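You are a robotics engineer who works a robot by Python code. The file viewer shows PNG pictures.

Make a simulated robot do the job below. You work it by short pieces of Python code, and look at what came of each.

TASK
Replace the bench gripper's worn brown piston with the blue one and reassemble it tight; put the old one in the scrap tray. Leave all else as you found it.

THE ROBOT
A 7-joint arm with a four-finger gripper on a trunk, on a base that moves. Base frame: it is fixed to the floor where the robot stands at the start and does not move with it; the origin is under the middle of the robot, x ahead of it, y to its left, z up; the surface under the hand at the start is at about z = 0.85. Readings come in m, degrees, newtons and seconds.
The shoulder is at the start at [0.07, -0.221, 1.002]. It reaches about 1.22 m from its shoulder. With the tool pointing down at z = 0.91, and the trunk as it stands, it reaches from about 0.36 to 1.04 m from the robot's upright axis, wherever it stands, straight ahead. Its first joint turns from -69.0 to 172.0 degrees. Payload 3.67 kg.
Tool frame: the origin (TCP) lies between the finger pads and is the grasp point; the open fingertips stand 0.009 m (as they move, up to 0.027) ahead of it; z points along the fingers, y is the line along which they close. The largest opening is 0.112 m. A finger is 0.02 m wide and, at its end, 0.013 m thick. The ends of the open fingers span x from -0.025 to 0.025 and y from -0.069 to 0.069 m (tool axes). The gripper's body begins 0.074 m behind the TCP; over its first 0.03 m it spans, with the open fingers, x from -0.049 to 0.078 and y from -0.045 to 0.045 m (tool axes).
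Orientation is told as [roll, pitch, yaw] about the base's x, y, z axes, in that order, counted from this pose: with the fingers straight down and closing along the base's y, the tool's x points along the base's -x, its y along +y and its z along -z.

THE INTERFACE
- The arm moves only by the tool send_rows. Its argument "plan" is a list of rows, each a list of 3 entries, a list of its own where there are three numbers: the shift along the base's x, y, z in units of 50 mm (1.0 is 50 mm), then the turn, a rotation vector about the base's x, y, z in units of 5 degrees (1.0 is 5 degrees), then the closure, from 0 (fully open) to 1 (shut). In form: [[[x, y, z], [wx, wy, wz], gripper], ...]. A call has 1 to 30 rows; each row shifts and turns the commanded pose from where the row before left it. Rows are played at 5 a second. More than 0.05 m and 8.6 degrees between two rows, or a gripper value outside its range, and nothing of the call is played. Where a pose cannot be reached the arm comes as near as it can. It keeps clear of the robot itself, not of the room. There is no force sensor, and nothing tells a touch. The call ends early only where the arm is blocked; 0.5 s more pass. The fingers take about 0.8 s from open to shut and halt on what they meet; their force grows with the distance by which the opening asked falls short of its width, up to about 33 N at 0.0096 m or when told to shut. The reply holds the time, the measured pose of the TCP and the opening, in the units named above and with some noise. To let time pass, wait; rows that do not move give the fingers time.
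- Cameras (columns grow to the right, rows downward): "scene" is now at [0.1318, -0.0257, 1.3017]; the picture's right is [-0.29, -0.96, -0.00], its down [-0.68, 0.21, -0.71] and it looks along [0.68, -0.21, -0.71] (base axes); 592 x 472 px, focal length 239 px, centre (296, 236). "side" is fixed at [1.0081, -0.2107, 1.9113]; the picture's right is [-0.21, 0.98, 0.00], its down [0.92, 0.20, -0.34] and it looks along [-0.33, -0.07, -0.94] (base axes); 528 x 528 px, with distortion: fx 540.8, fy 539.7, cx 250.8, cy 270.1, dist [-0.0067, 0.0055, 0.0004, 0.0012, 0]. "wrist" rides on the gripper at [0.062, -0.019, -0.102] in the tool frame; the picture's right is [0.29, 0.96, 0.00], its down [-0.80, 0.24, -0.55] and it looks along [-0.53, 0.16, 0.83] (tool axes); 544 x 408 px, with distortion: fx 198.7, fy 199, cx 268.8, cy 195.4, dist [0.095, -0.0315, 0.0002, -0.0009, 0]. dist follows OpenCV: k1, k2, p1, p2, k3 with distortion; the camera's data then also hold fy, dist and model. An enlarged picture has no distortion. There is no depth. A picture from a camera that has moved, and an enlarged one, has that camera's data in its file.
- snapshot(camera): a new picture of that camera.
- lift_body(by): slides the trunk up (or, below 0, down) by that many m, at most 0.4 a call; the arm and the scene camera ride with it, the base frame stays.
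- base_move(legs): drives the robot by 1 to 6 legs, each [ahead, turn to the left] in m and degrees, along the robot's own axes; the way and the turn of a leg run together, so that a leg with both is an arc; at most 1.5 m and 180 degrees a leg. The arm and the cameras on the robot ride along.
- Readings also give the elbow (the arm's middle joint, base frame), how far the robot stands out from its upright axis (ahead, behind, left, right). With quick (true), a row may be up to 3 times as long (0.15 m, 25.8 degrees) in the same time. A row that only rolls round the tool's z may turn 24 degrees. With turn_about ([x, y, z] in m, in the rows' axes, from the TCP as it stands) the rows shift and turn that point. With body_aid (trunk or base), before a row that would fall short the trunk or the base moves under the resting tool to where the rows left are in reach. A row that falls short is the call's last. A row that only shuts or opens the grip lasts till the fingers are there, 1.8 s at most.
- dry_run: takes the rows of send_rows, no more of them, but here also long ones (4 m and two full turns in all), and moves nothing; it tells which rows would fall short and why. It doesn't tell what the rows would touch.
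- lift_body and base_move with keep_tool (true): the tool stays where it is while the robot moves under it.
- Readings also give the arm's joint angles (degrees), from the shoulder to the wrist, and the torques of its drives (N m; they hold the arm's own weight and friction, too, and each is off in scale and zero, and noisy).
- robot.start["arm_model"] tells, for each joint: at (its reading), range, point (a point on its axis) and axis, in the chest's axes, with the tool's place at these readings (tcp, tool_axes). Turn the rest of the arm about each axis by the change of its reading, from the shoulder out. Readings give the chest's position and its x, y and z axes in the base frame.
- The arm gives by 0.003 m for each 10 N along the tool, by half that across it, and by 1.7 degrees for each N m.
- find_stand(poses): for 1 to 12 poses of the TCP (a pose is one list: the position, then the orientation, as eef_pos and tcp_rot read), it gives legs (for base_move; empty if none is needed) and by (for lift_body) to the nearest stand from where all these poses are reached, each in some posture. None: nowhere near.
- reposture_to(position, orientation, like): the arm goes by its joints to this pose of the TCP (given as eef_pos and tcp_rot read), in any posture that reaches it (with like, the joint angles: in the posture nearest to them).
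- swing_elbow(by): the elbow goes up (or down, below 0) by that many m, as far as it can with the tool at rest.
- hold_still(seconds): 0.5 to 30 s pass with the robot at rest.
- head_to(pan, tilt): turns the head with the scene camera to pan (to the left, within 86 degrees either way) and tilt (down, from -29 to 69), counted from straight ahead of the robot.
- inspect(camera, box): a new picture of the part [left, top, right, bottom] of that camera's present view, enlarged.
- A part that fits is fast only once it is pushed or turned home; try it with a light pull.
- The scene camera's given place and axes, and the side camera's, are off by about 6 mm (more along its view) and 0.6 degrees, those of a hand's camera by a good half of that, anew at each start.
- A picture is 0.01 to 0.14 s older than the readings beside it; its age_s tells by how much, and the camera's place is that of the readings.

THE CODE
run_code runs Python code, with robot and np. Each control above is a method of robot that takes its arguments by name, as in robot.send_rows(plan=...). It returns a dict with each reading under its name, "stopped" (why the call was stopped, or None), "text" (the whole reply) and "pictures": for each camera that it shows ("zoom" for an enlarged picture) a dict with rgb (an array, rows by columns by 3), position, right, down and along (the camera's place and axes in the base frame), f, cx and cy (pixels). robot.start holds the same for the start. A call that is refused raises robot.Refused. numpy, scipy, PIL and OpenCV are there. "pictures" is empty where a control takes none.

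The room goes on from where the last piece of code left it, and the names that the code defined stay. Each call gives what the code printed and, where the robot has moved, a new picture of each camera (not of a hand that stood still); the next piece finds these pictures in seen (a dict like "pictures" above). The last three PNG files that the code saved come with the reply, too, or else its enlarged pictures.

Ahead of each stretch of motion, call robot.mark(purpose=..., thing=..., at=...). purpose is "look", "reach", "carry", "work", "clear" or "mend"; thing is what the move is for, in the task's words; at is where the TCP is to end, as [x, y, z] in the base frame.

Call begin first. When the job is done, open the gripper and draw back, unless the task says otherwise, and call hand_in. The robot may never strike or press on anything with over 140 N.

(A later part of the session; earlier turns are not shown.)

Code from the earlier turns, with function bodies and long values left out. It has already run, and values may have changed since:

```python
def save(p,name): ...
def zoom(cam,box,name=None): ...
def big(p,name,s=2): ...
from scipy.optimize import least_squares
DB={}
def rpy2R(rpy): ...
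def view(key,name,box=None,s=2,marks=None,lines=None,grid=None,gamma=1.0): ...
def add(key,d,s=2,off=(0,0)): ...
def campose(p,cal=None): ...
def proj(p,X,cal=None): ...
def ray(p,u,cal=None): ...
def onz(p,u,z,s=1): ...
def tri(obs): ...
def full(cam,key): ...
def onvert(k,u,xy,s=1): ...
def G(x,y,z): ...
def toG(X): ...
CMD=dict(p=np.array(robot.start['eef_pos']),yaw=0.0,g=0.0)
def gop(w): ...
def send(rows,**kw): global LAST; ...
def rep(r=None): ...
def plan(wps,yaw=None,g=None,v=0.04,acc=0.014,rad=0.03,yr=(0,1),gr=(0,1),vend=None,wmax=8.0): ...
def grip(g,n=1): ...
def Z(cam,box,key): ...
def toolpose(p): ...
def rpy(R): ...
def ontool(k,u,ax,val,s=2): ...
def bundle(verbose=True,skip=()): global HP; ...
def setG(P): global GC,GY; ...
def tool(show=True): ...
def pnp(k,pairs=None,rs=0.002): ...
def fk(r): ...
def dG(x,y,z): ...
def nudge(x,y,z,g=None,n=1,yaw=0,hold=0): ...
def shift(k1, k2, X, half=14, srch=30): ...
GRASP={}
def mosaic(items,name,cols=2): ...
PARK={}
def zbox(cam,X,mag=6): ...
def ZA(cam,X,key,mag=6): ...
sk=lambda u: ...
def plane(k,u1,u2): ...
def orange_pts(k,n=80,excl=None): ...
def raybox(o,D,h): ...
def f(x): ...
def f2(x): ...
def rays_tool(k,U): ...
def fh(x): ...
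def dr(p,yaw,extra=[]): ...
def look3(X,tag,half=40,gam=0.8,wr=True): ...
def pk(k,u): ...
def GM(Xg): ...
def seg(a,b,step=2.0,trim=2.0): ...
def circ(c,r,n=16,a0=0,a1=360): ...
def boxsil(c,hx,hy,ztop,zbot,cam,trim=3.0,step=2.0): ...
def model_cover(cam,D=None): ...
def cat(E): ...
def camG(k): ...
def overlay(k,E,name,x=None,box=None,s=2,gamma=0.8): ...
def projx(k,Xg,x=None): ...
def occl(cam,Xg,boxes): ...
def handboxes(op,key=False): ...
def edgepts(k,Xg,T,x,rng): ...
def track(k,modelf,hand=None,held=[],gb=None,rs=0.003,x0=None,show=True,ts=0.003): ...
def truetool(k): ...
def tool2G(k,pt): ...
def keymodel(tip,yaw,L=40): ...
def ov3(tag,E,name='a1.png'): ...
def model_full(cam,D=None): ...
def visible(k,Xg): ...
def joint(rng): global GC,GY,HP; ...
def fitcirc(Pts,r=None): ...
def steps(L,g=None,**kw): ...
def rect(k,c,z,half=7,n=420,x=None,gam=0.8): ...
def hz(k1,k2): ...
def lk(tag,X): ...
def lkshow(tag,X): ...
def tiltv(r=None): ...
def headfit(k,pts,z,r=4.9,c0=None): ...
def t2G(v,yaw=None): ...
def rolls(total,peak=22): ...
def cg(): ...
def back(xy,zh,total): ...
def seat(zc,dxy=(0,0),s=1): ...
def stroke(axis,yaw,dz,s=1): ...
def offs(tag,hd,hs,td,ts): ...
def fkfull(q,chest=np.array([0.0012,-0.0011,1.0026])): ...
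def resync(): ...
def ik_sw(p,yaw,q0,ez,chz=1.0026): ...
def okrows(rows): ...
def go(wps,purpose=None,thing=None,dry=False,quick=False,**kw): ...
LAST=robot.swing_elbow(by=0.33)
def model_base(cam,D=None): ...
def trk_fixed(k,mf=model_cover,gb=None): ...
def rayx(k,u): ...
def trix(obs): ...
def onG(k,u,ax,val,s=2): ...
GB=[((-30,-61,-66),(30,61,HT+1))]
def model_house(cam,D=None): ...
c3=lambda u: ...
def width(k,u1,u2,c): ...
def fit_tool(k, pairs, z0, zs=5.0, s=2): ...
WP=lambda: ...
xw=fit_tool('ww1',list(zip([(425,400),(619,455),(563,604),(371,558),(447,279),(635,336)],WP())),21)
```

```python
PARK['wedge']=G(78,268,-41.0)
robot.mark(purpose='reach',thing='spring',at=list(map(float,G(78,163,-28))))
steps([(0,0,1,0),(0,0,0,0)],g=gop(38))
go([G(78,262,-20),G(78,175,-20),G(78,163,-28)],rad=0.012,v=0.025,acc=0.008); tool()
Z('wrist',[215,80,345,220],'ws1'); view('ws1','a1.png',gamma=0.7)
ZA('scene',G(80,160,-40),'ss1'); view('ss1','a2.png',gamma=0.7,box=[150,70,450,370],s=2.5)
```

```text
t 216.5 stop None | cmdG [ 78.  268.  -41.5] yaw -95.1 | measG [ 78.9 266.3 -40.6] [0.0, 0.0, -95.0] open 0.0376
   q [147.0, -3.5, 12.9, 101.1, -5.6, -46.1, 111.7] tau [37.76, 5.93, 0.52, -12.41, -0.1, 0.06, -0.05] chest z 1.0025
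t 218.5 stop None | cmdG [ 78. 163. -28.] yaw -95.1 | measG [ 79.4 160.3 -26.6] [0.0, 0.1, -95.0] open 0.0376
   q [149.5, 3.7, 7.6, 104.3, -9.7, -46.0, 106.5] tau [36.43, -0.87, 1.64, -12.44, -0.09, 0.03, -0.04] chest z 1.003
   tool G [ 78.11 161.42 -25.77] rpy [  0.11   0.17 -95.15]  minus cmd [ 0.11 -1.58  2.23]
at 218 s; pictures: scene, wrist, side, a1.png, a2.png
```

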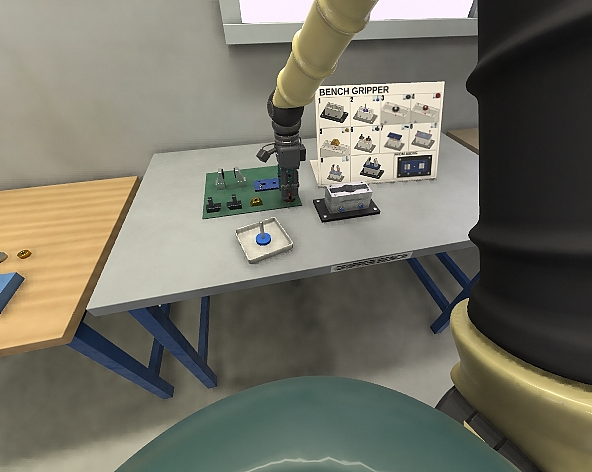

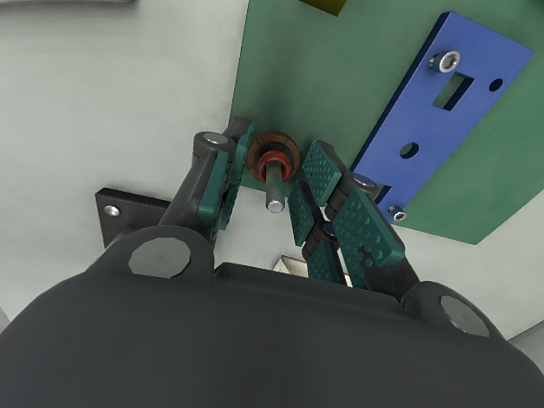

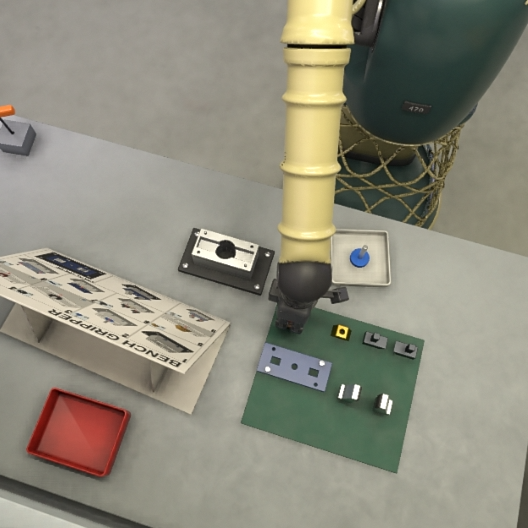

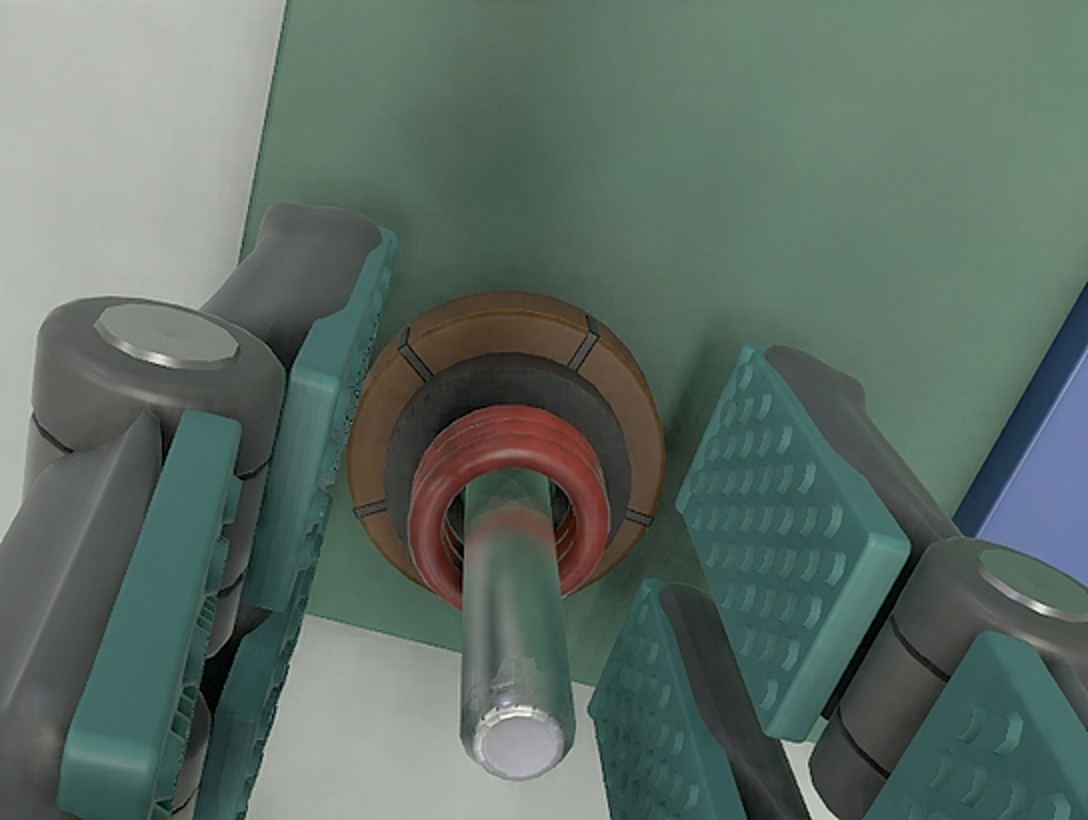

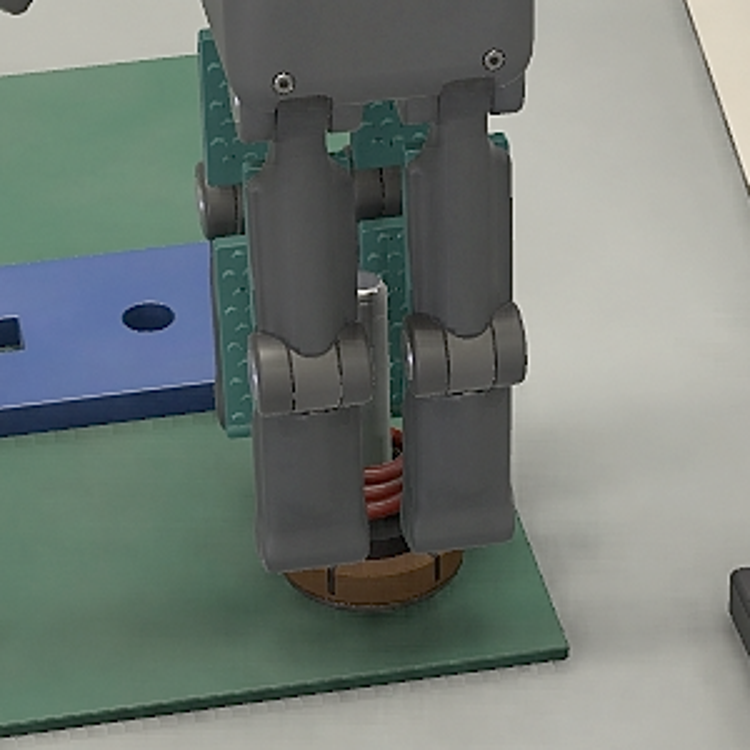

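```python
import inspect as _i
print(CMD, cg())
```

```text
{'p': array([ 0.7285, -0.1817,  0.9018]), 'yaw': -95.08183504180994, 'g': 0.6607142857142857} [ 78. 163. -28.]
at 218 s; pictures: none, as the robot has not moved
```

```python
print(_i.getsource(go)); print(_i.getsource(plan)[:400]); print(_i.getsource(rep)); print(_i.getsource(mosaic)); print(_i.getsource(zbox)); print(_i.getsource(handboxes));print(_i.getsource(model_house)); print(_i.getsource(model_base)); print(GB)
print(LAST['text'])
Z('wrist',[0,0,544,408],'wfull'); view('wfull','a1.png',s=1)
Z('side',[0,0,528,528],'dfull'); view('dfull','a2.png',s=1)
Z('scene',[0,0,592,472],'sfull'); view('sfull','a3.png',s=1)
print(DB['wfull']['rgb'].shape, DB['dfull']['rgb'].shape)
```

```text
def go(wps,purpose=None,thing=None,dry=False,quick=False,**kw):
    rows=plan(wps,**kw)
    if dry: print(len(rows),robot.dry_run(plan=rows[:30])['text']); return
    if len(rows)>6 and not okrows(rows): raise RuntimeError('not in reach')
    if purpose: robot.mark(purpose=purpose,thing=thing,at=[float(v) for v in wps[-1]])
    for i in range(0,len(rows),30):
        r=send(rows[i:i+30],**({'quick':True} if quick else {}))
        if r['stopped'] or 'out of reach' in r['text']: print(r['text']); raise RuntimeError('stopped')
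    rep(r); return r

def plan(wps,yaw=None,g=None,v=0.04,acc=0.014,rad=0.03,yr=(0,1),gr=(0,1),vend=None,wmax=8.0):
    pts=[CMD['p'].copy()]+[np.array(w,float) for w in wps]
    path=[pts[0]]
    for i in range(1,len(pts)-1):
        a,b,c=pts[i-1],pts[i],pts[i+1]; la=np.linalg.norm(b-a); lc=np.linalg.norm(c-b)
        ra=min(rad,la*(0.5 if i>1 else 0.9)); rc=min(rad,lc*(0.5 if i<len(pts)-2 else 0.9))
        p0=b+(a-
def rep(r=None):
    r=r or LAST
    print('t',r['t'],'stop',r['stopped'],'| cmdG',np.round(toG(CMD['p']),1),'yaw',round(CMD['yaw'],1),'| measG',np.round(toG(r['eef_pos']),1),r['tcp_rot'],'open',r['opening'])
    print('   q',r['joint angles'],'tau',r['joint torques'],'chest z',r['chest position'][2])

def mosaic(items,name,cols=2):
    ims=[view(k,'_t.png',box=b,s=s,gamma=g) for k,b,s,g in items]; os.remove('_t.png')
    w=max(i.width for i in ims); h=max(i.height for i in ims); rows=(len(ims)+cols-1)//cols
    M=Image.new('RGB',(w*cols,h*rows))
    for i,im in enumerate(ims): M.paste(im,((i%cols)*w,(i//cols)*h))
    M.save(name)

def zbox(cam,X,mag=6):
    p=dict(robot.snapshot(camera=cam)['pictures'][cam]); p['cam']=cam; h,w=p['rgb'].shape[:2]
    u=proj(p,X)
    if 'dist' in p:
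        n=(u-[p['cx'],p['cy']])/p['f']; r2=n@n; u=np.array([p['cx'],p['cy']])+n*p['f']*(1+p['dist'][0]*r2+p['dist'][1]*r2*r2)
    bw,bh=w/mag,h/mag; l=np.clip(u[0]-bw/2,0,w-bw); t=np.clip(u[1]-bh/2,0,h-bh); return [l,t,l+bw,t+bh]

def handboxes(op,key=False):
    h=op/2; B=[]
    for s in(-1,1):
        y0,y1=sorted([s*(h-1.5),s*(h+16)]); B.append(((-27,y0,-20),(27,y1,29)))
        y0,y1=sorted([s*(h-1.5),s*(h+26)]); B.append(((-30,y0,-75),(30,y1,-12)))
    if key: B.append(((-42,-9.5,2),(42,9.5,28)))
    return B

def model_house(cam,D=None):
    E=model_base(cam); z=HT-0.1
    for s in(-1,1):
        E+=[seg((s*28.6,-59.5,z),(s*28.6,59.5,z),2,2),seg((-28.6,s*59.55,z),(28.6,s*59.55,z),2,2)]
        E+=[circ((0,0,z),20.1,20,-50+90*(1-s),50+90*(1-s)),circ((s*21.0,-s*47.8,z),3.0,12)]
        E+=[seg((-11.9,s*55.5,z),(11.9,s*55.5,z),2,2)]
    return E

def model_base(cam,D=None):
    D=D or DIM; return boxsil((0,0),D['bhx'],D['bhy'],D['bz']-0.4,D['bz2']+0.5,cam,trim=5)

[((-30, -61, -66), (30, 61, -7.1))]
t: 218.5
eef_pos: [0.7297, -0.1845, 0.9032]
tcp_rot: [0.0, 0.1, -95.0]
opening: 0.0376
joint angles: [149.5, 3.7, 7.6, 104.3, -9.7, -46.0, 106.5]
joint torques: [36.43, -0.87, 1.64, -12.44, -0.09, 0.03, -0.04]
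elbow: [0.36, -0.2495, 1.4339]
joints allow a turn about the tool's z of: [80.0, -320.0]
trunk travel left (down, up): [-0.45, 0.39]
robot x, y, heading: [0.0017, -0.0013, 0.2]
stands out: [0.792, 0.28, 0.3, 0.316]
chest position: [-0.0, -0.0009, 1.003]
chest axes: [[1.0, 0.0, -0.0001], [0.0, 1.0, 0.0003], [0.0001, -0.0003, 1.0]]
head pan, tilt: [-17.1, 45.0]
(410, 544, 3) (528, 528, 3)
at 218 s; pictures: a1.png, a2.png, a3.png
```

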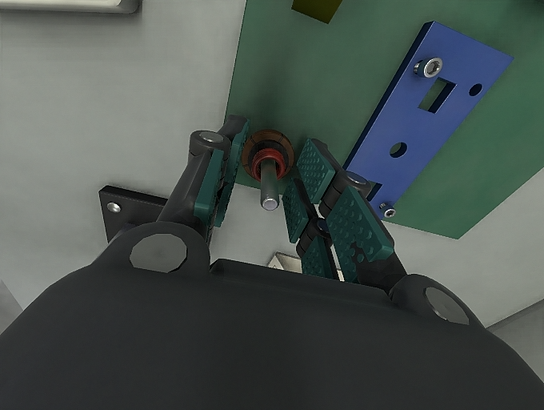

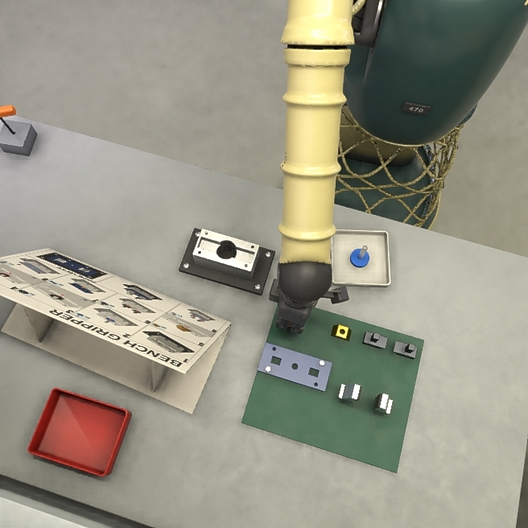

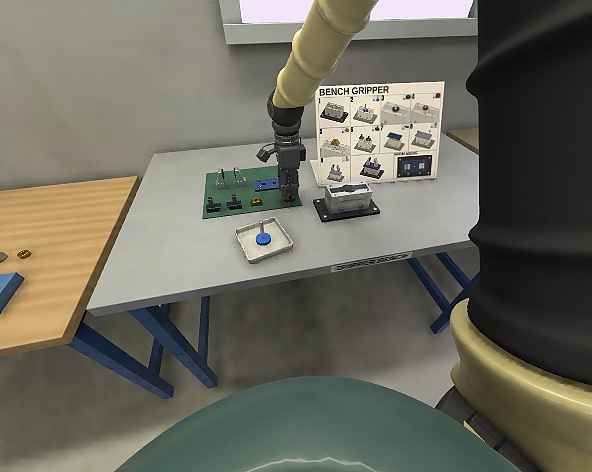

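```python
robot.mark(purpose='reach',thing='red spring',at=[float(v) for v in CMD['p']])
grip(gop(15))
Z('wrist',[200,90,360,210],'ws2'); view('ws2','a1.png',s=2)
```

```text
t 219.0 stop None | cmdG [ 78. 163. -28.] yaw -95.1 | measG [ 79.7 160.  -26.8] [0.0, 0.1, -95.0] open 0.0196
   q [149.5, 3.7, 7.6, 104.3, -9.7, -46.0, 106.5] tau [36.0, -0.42, 1.74, -12.4, -0.01, -0.05, -0.02] chest z 1.003
at 219 s; pictures: scene, wrist, side, a1.png
```

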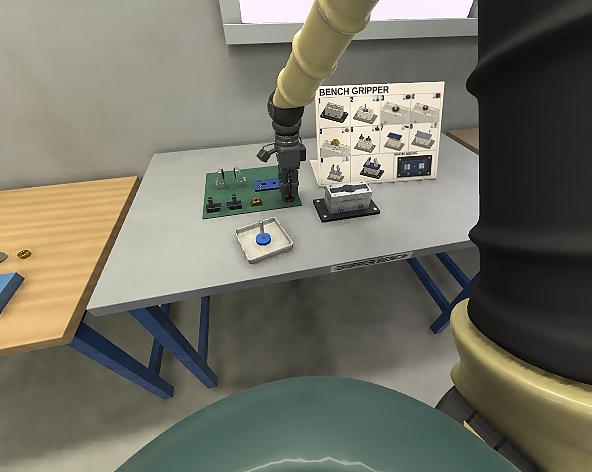

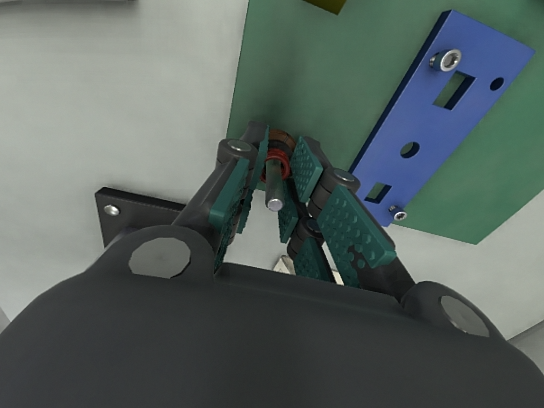

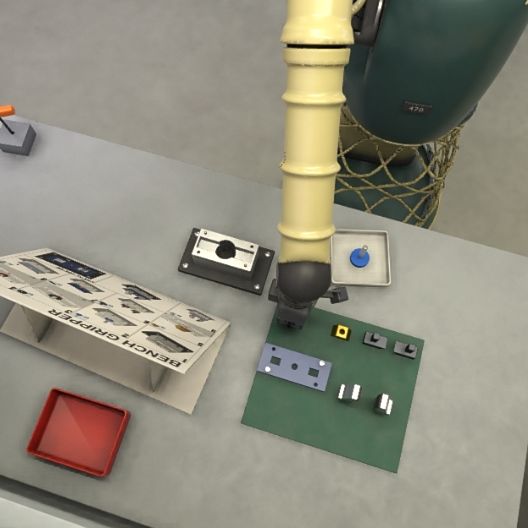

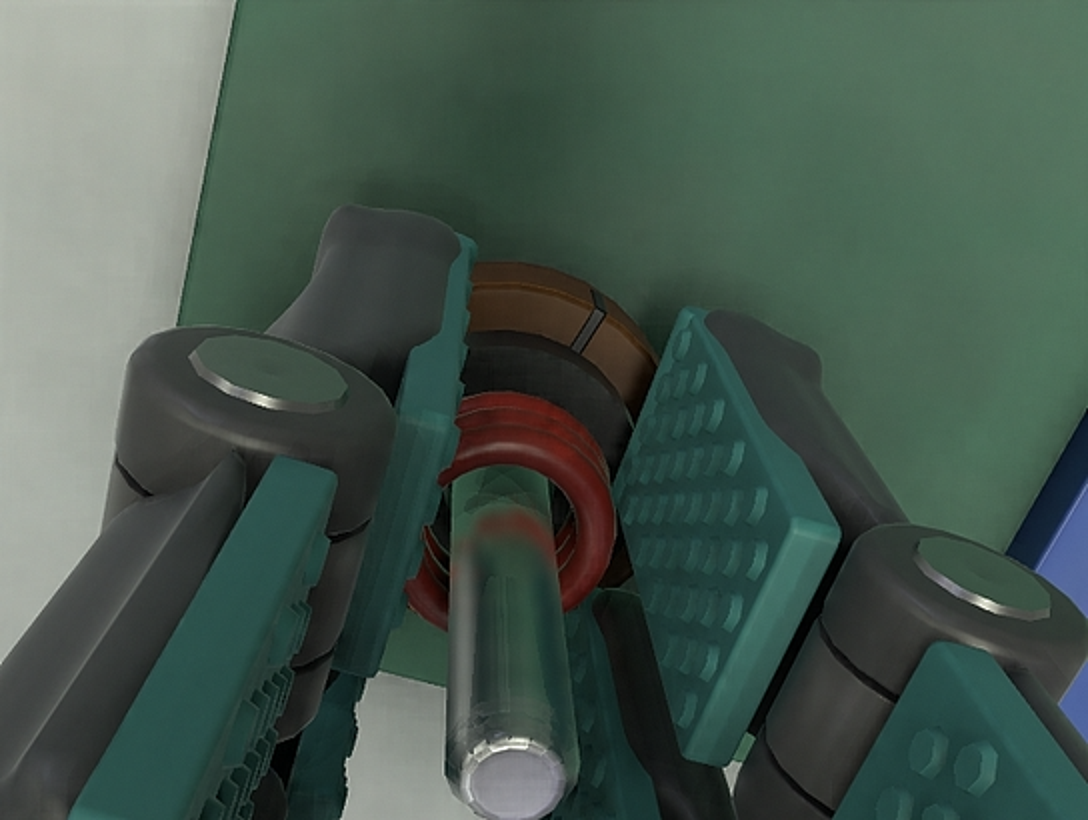

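```python
GRASP['spring']=CMD['p'].copy()
go([G(78,163,38),G(78,216,38),G(78,216,-40)],'carry','red spring',v=0.03,acc=0.010,rad=0.010)
Z('wrist',[200,90,360,210],'ws3'); view('ws3','a1.png',s=2)
ZA('scene',G(78,200,-60),'ss3'); view('ss3','a2.png',s=2)
```

```text
t 221.2 stop None | cmdG [ 78. 216. -40.] yaw -95.1 | measG [ 79.1 216.9 -38.7] [0.0, 0.1, -95.0] open 0.0196
   q [147.9, -0.1, 10.4, 103.2, -7.5, -45.3, 109.2] tau [36.97, 2.95, 0.93, -12.08, -0.02, 0.04, -0.01] chest z 1.0024
at 221 s; pictures: scene, wrist, side, a1.png, a2.png
```

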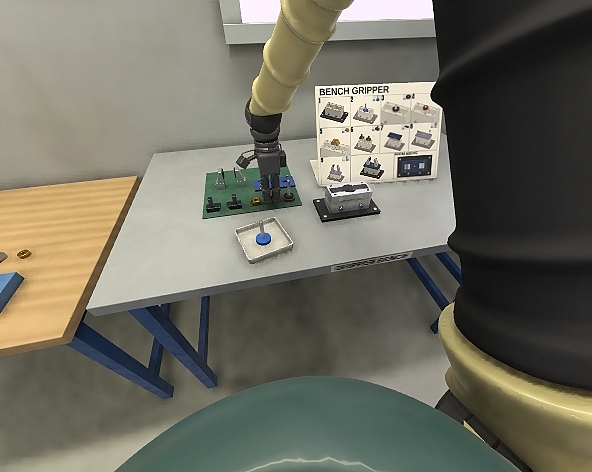

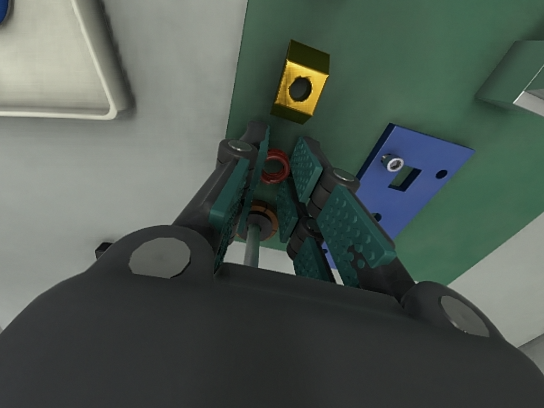

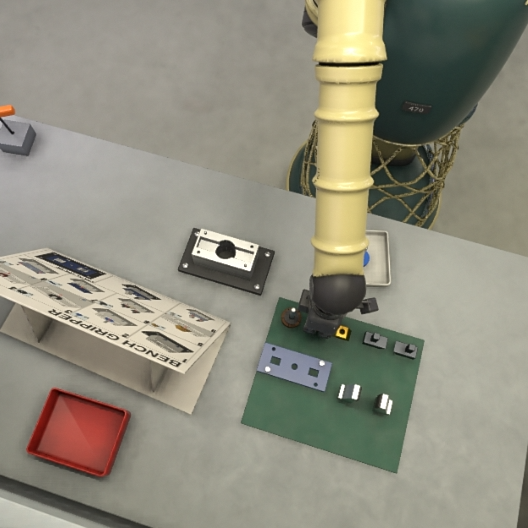

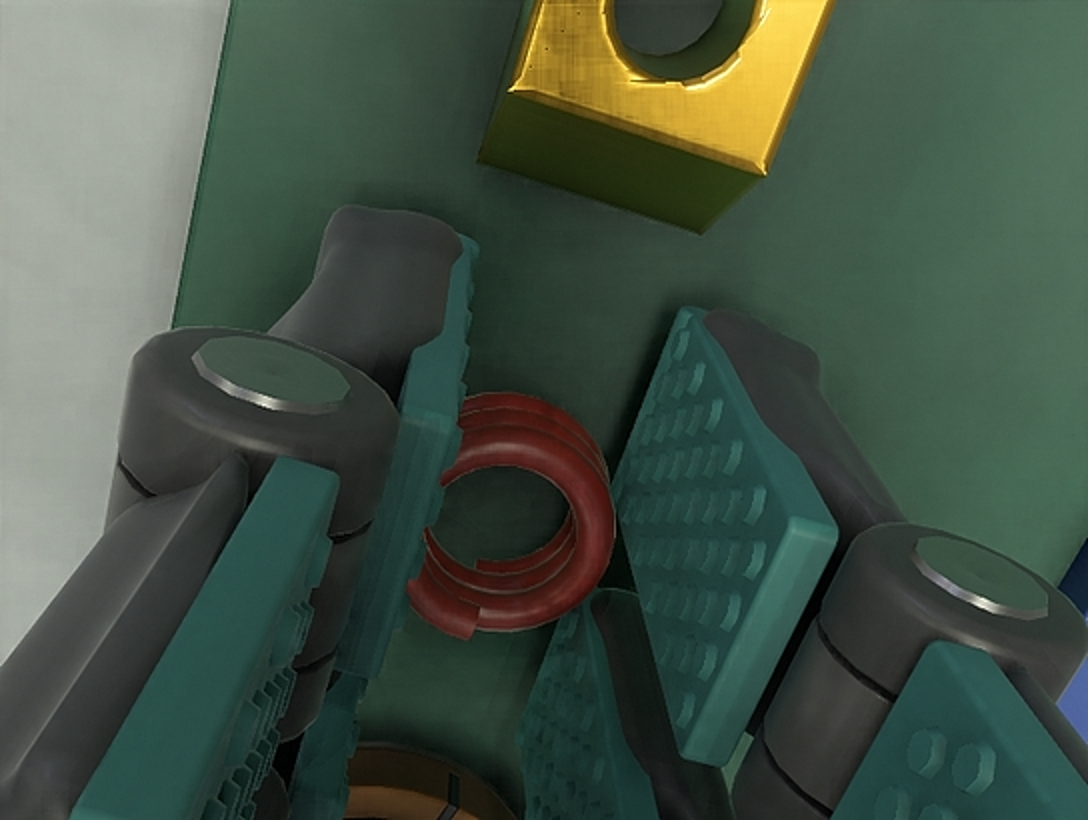

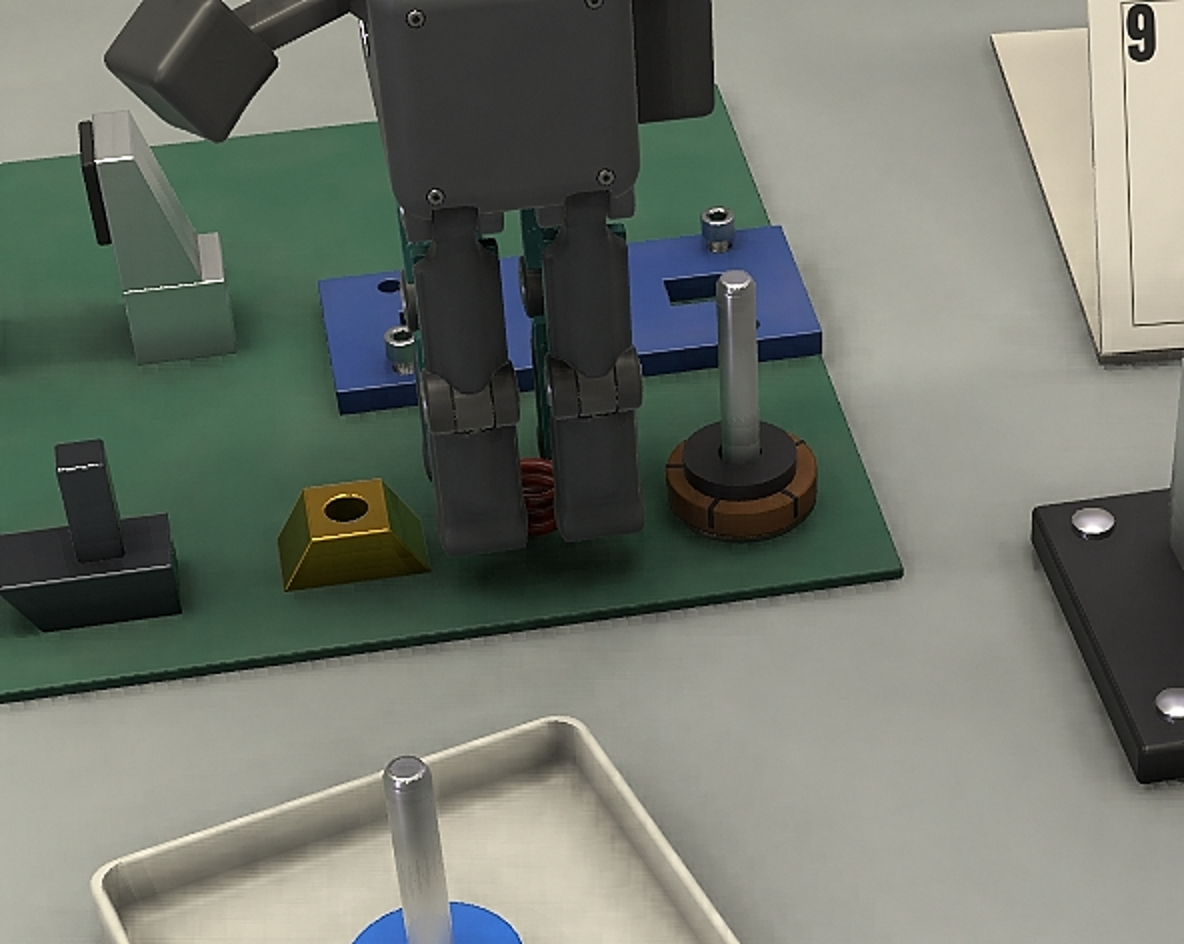

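```python
steps([(0,0,-3),(0,0,-2),(0,0,0)])
Z('wrist',[200,90,360,210],'ws4'); mosaic([('ws3',[300,300,800,700],1.5,1),('ws4',[300,300,800,700],1.5,1)],'a1.png') if DB['ws4']['rgb'].shape[1]>600 else mosaic([('ws3',[150,150,400,350],2,1),('ws4',[150,150,400,350],2,1)],'a1.png')
ZA('scene',G(78,200,-60),'ss4'); view('ss4','a2.png',s=2)
```

```text
t 221.8 stop None | cmdG [ 78. 216. -45.] yaw -95.1 | measG [ 80.9 215.5 -43.5] [0.0, 0.1, -95.0] open 0.0196
   q [147.5, -0.2, 10.3, 103.1, -7.5, -45.1, 109.1] tau [35.76, 2.81, 0.42, -11.4, -0.12, 0.21, -0.01] chest z 1.0025
at 222 s; pictures: scene, wrist, side, a1.png, a2.png
```

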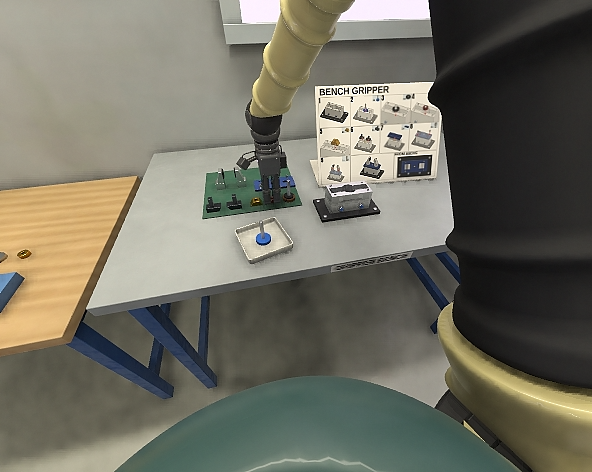

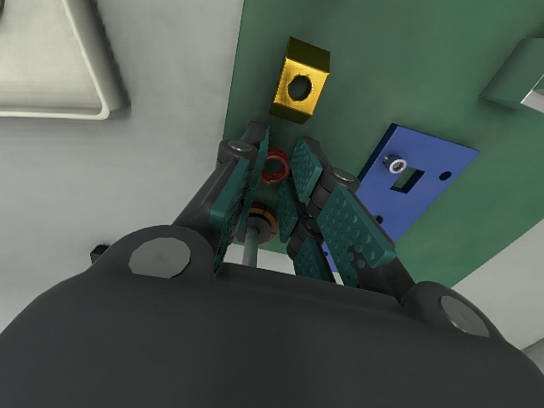

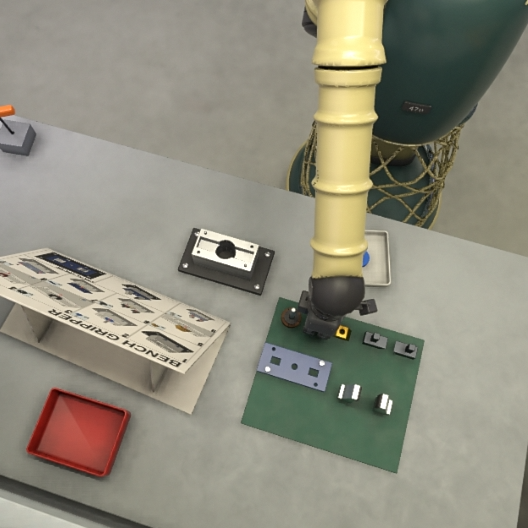

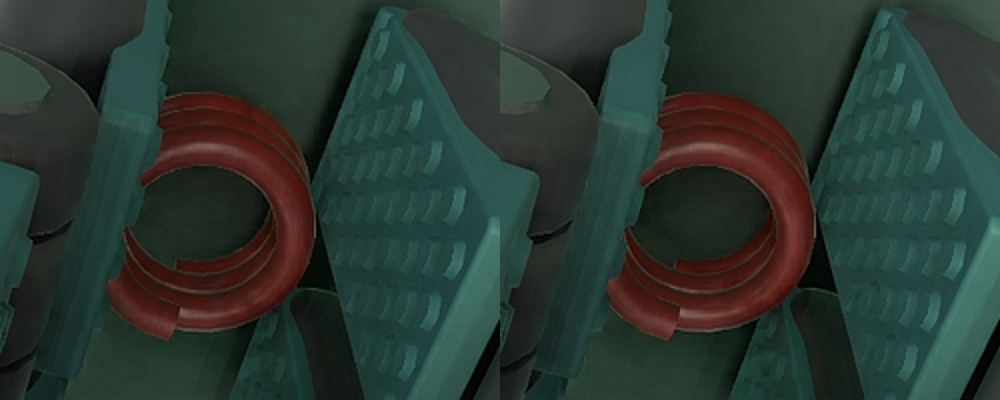

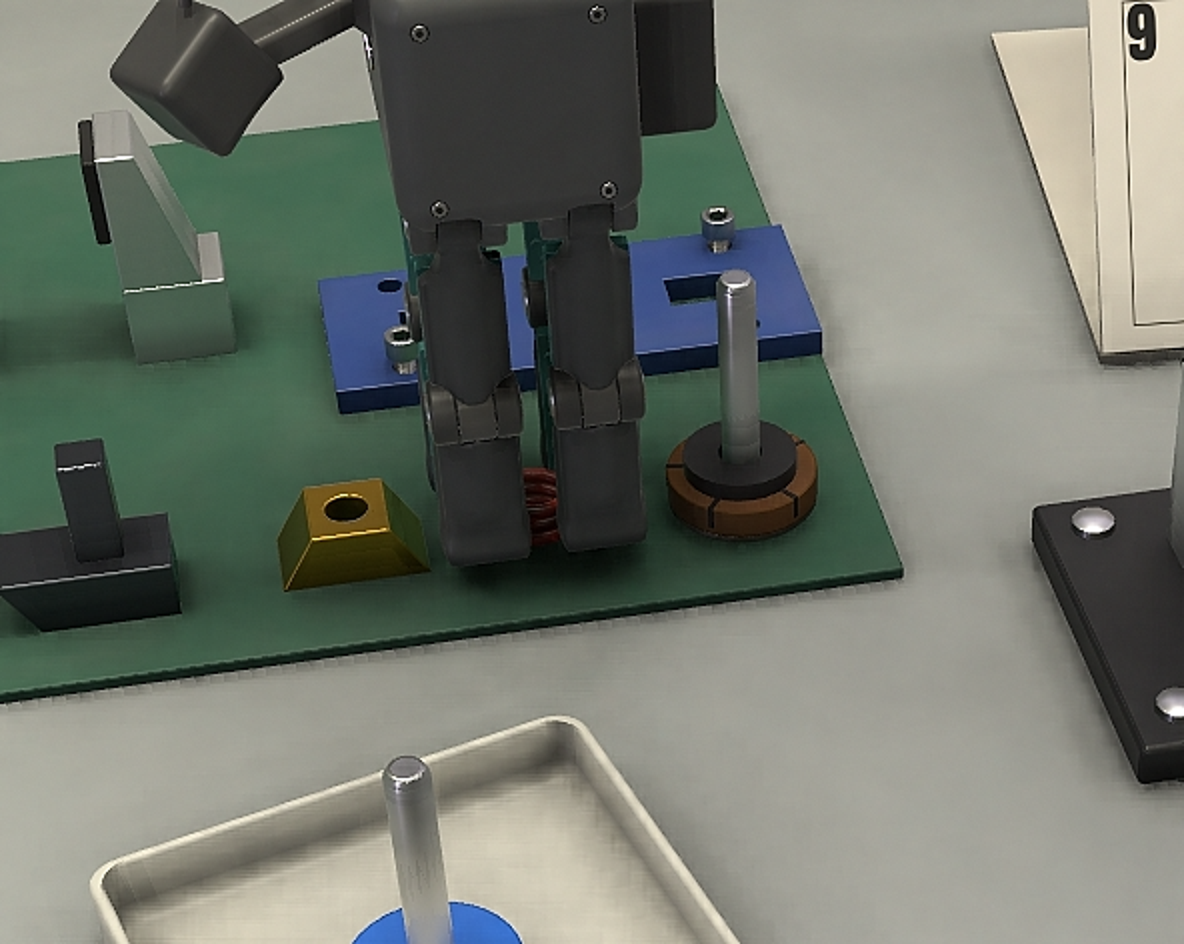

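```python
PARK['spring']=CMD['p'].copy()
robot.mark(purpose='clear',thing='red spring',at=[float(v) for v in G(78,216,0)])
grip(gop(33))
go([G(78,216,20),G(20,228,42),G(-87,245.4,42),G(-87,245.4,4)],'reach','blue piston',v=0.035,acc=0.012,rad=0.02,g=gop(30),gr=(0.3,0.7))
Z('wrist',[200,70,360,190],'wb1'); view('wb1','a1.png',s=2)
ZA('scene',G(-87,260,-30),'sb1'); view('sb1','a2.png',s=2)
```

```text
t 222.5 stop None | cmdG [ 78. 216. -45.] yaw -95.1 | measG [ 79.4 215.3 -44.8] [0.0, 0.1, -95.0] open 0.0327
   q [147.4, -0.1, 10.2, 103.1, -7.5, -45.0, 109.1] tau [36.96, 3.69, 1.19, -11.99, -0.01, 0.11, 0.03] chest z 1.0024
t 224.9 stop None | cmdG [-87.  245.4   4. ] yaw -95.1 | measG [-86.  243.8   3.7] [0.0, 0.0, -95.0] open 0.0299
   q [164.1, -1.9, 16.0, 123.1, -3.9, -41.3, 114.0] tau [24.21, 6.66, 0.11, -11.71, 0.05, 0.07, -0.07] chest z 1.0027
at 225 s; pictures: scene, wrist, side, a1.png, a2.png
```

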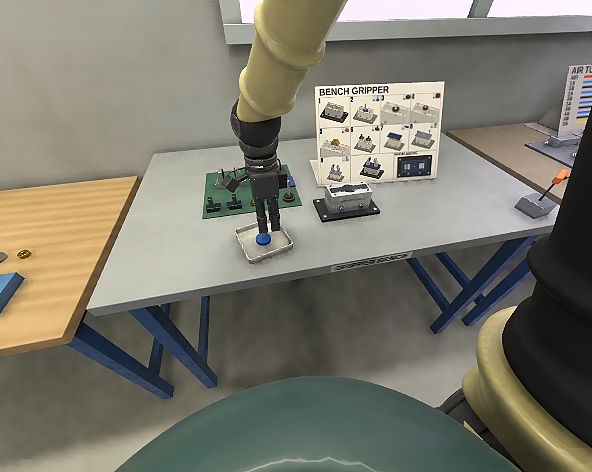

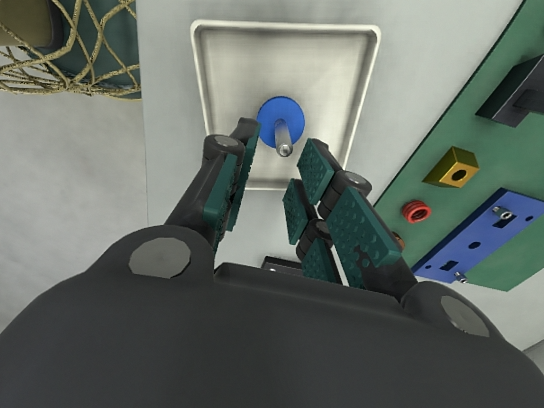

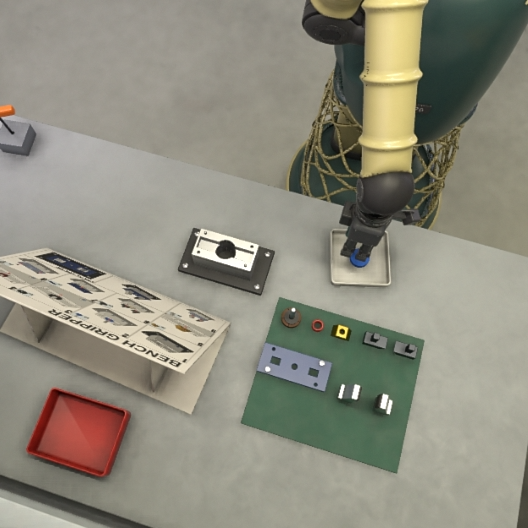

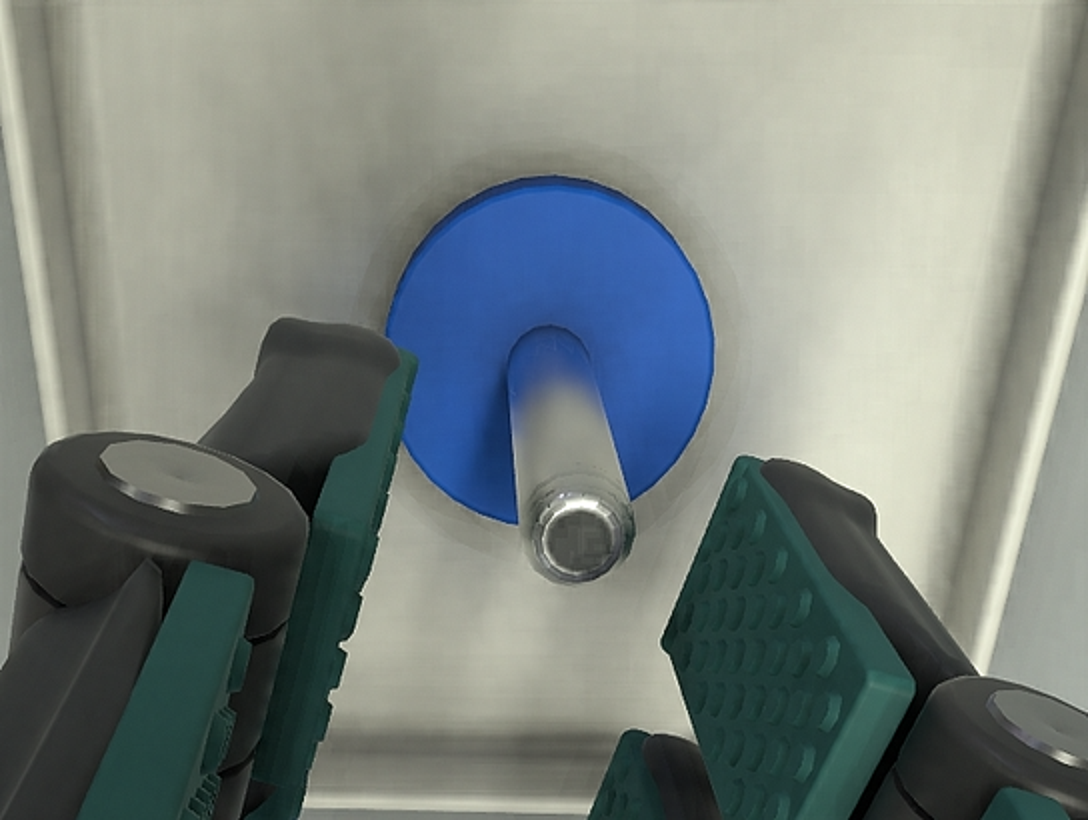

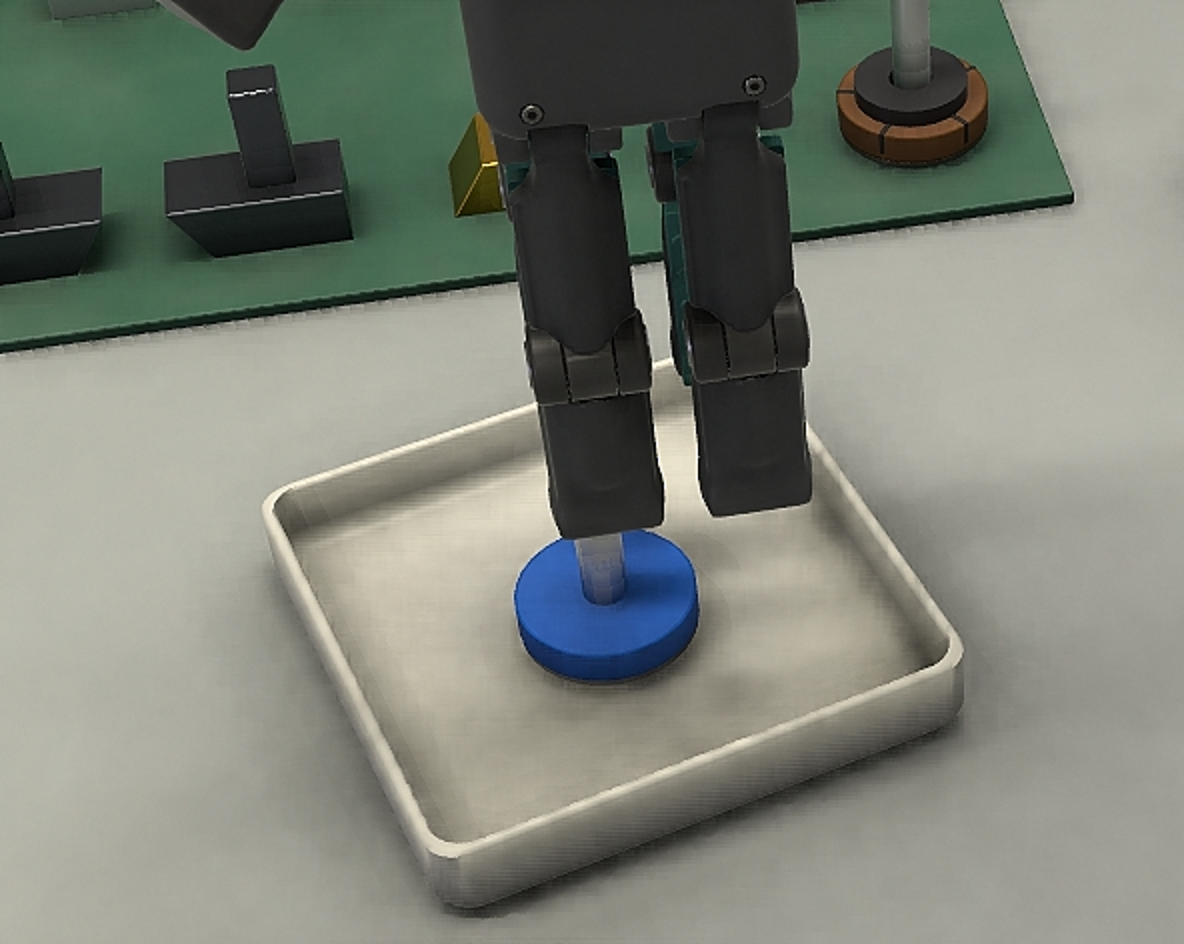

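```python
print(ontool('wb1',(580,538),2,12.5), ontool('wb1',(580,538),2,11))
P=np.array([ontool('wb1',u,2,69) for u in [(550,183),(640,212),(700,280),(713,345),(695,435),(640,497),(515,523),(440,490),(390,320),(420,252),(480,202)]])
def cfit(P):
    A=np.c_[2*P[:,0],2*P[:,1],np.ones(len(P))]; s=np.linalg.lstsq(A,(P[:,:2]**2).sum(1),rcond=None)[0]; r=np.sqrt(s[2]+s[0]**2+s[1]**2)
    return s[:2],r,np.round(np.hypot(*(P[:,:2]-s[:2]).T)-r,2)
print(cfit(P))
```

```text
[18.05    1.3735 12.5   ] [18.5565  1.0891 11.    ]
(array([18.1252,  1.3954]), np.float64(19.929048887677006), array([ 0.22, -0.16,  0.  , -0.23,  0.15,  0.13, -0.17,  0.15, -0.24,  0.05,  0.09]))
at 225 s; pictures: none, as the robot has not moved
```

```python
steps([(0.6,1.6,-2.2),(0.45,1.5,-1.8)],g=gop(24))
grip(1.0)
GRASP['blue']=CMD['p'].copy()
Z('wrist',[200,70,360,190],'wb2'); view('wb2','a1.png',s=2)
ZA('scene',G(-87,260,-30),'sb2'); view('sb2','a2.png',s=2)
```

```text
t 225.6 stop None | cmdG [-85.9 248.5   0. ] yaw -95.1 | measG [-84.7 247.8   0.4] [-0.1, 0.0, -95.0] open 0.024
   q [163.7, -2.2, 16.1, 122.8, -3.7, -41.0, 114.0] tau [25.81, 5.97, 0.56, -11.77, 0.06, -0.13, 0.0] chest z 1.0027
t 226.2 stop None | cmdG [-85.9 248.5   0. ] yaw -95.1 | measG [-84.5 248.1   0.2] [-0.1, 0.0, -95.0] open 0.0096
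   q [163.6, -2.2, 16.2, 122.8, -3.7, -40.9, 114.0] tau [25.99, 6.91, -0.09, -11.5, -0.13, 0.05, -0.05] chest z 1.0027
at 226 s; pictures: scene, wrist, side, a1.png, a2.png
```

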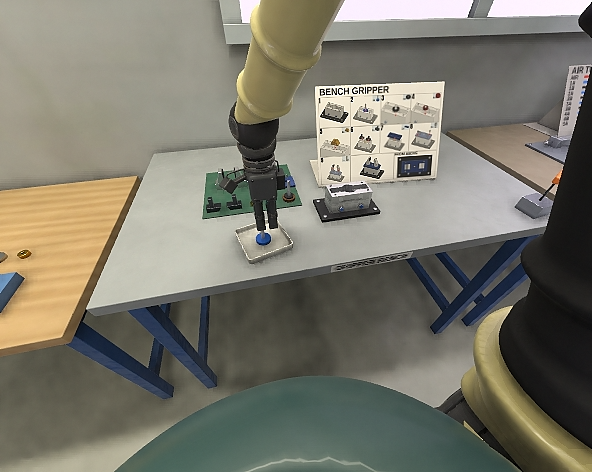

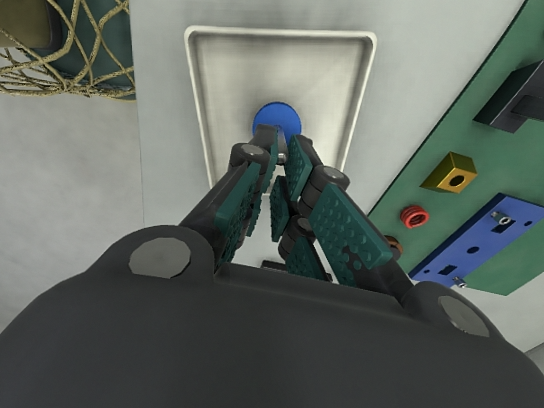

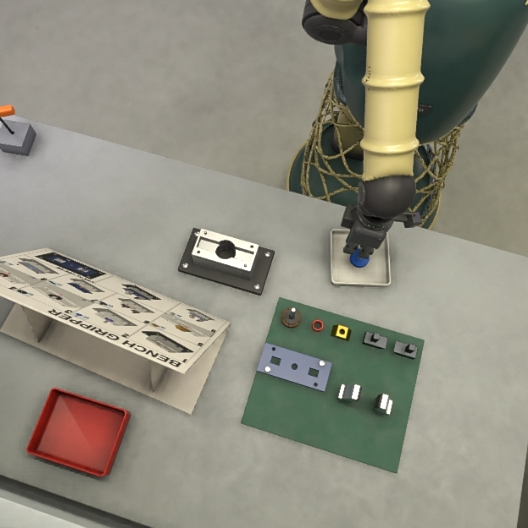

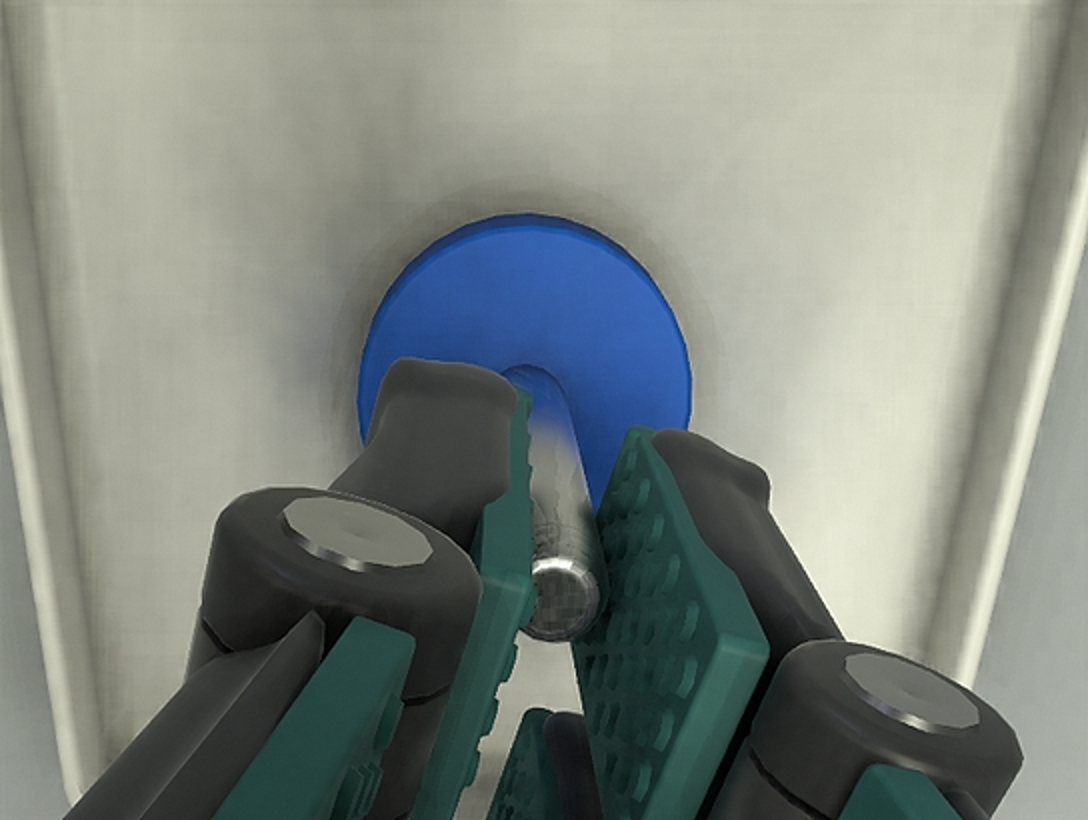

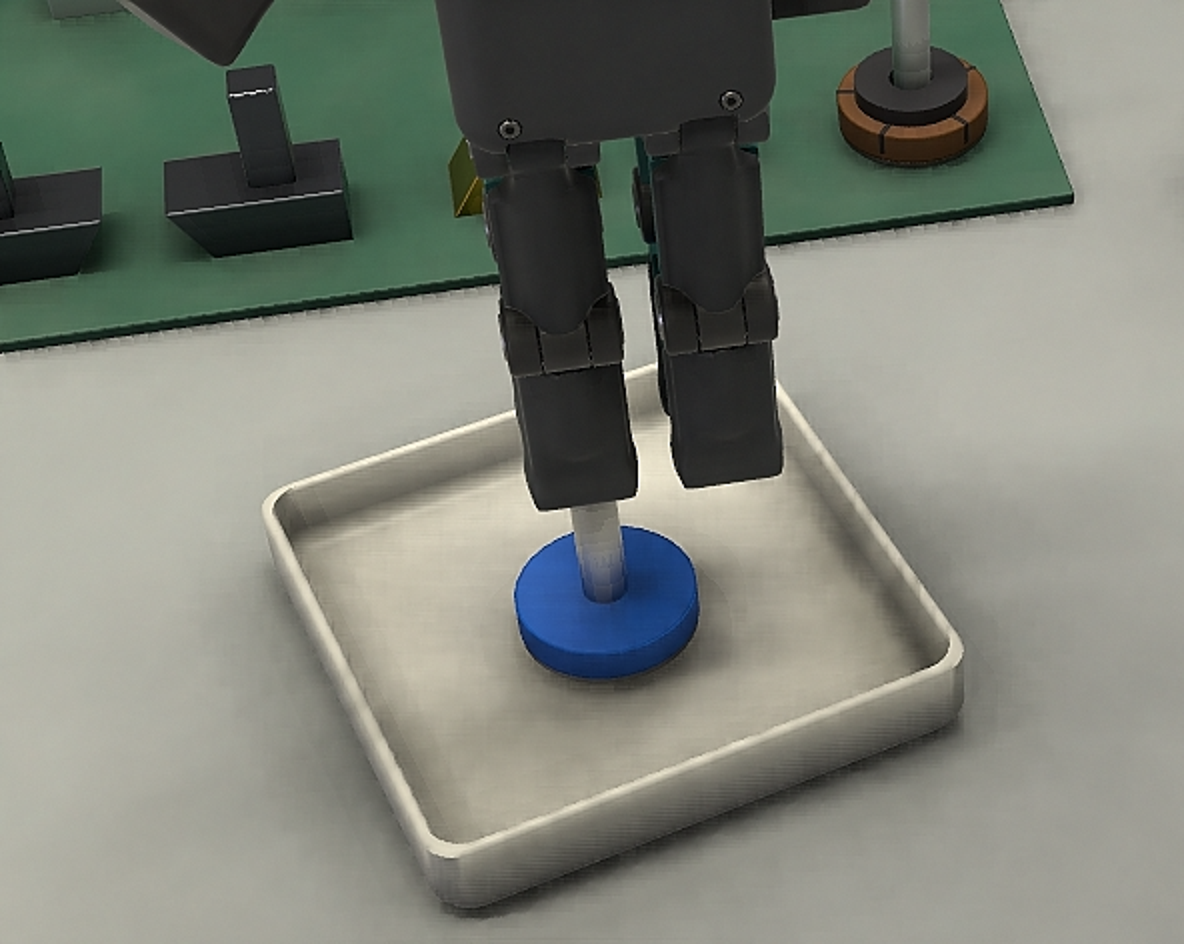

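```python
go([G(-85.9,248.5,50),G(-50,130,95),G(0,-14,95),G(0,-14,73)],'carry','blue piston',v=0.035,acc=0.011,rad=0.03)
Z('wrist',[170,20,390,185],'wb3'); view('wb3','a1.png',s=2)
ZA('scene',G(0,0,0),'sb3'); view('sb3','a2.png',s=2)
ZA('side',G(0,0,0),'db3'); view('db3','a3.png',s=2)
```

```text
t 229.2 stop None | cmdG [ -0. -14.  73.] yaw -95.1 | measG [  3.1 -14.3  75.7] [-0.1, 0.0, -95.0] open 0.0096
   q [165.9, 15.2, -3.6, 111.6, -17.1, -54.2, 97.9] tau [26.36, -12.41, 3.78, -13.32, 0.05, 0.04, -0.06] chest z 1.0026
at 229 s; pictures: scene, wrist, side, a1.png, a2.png, a3.png
```

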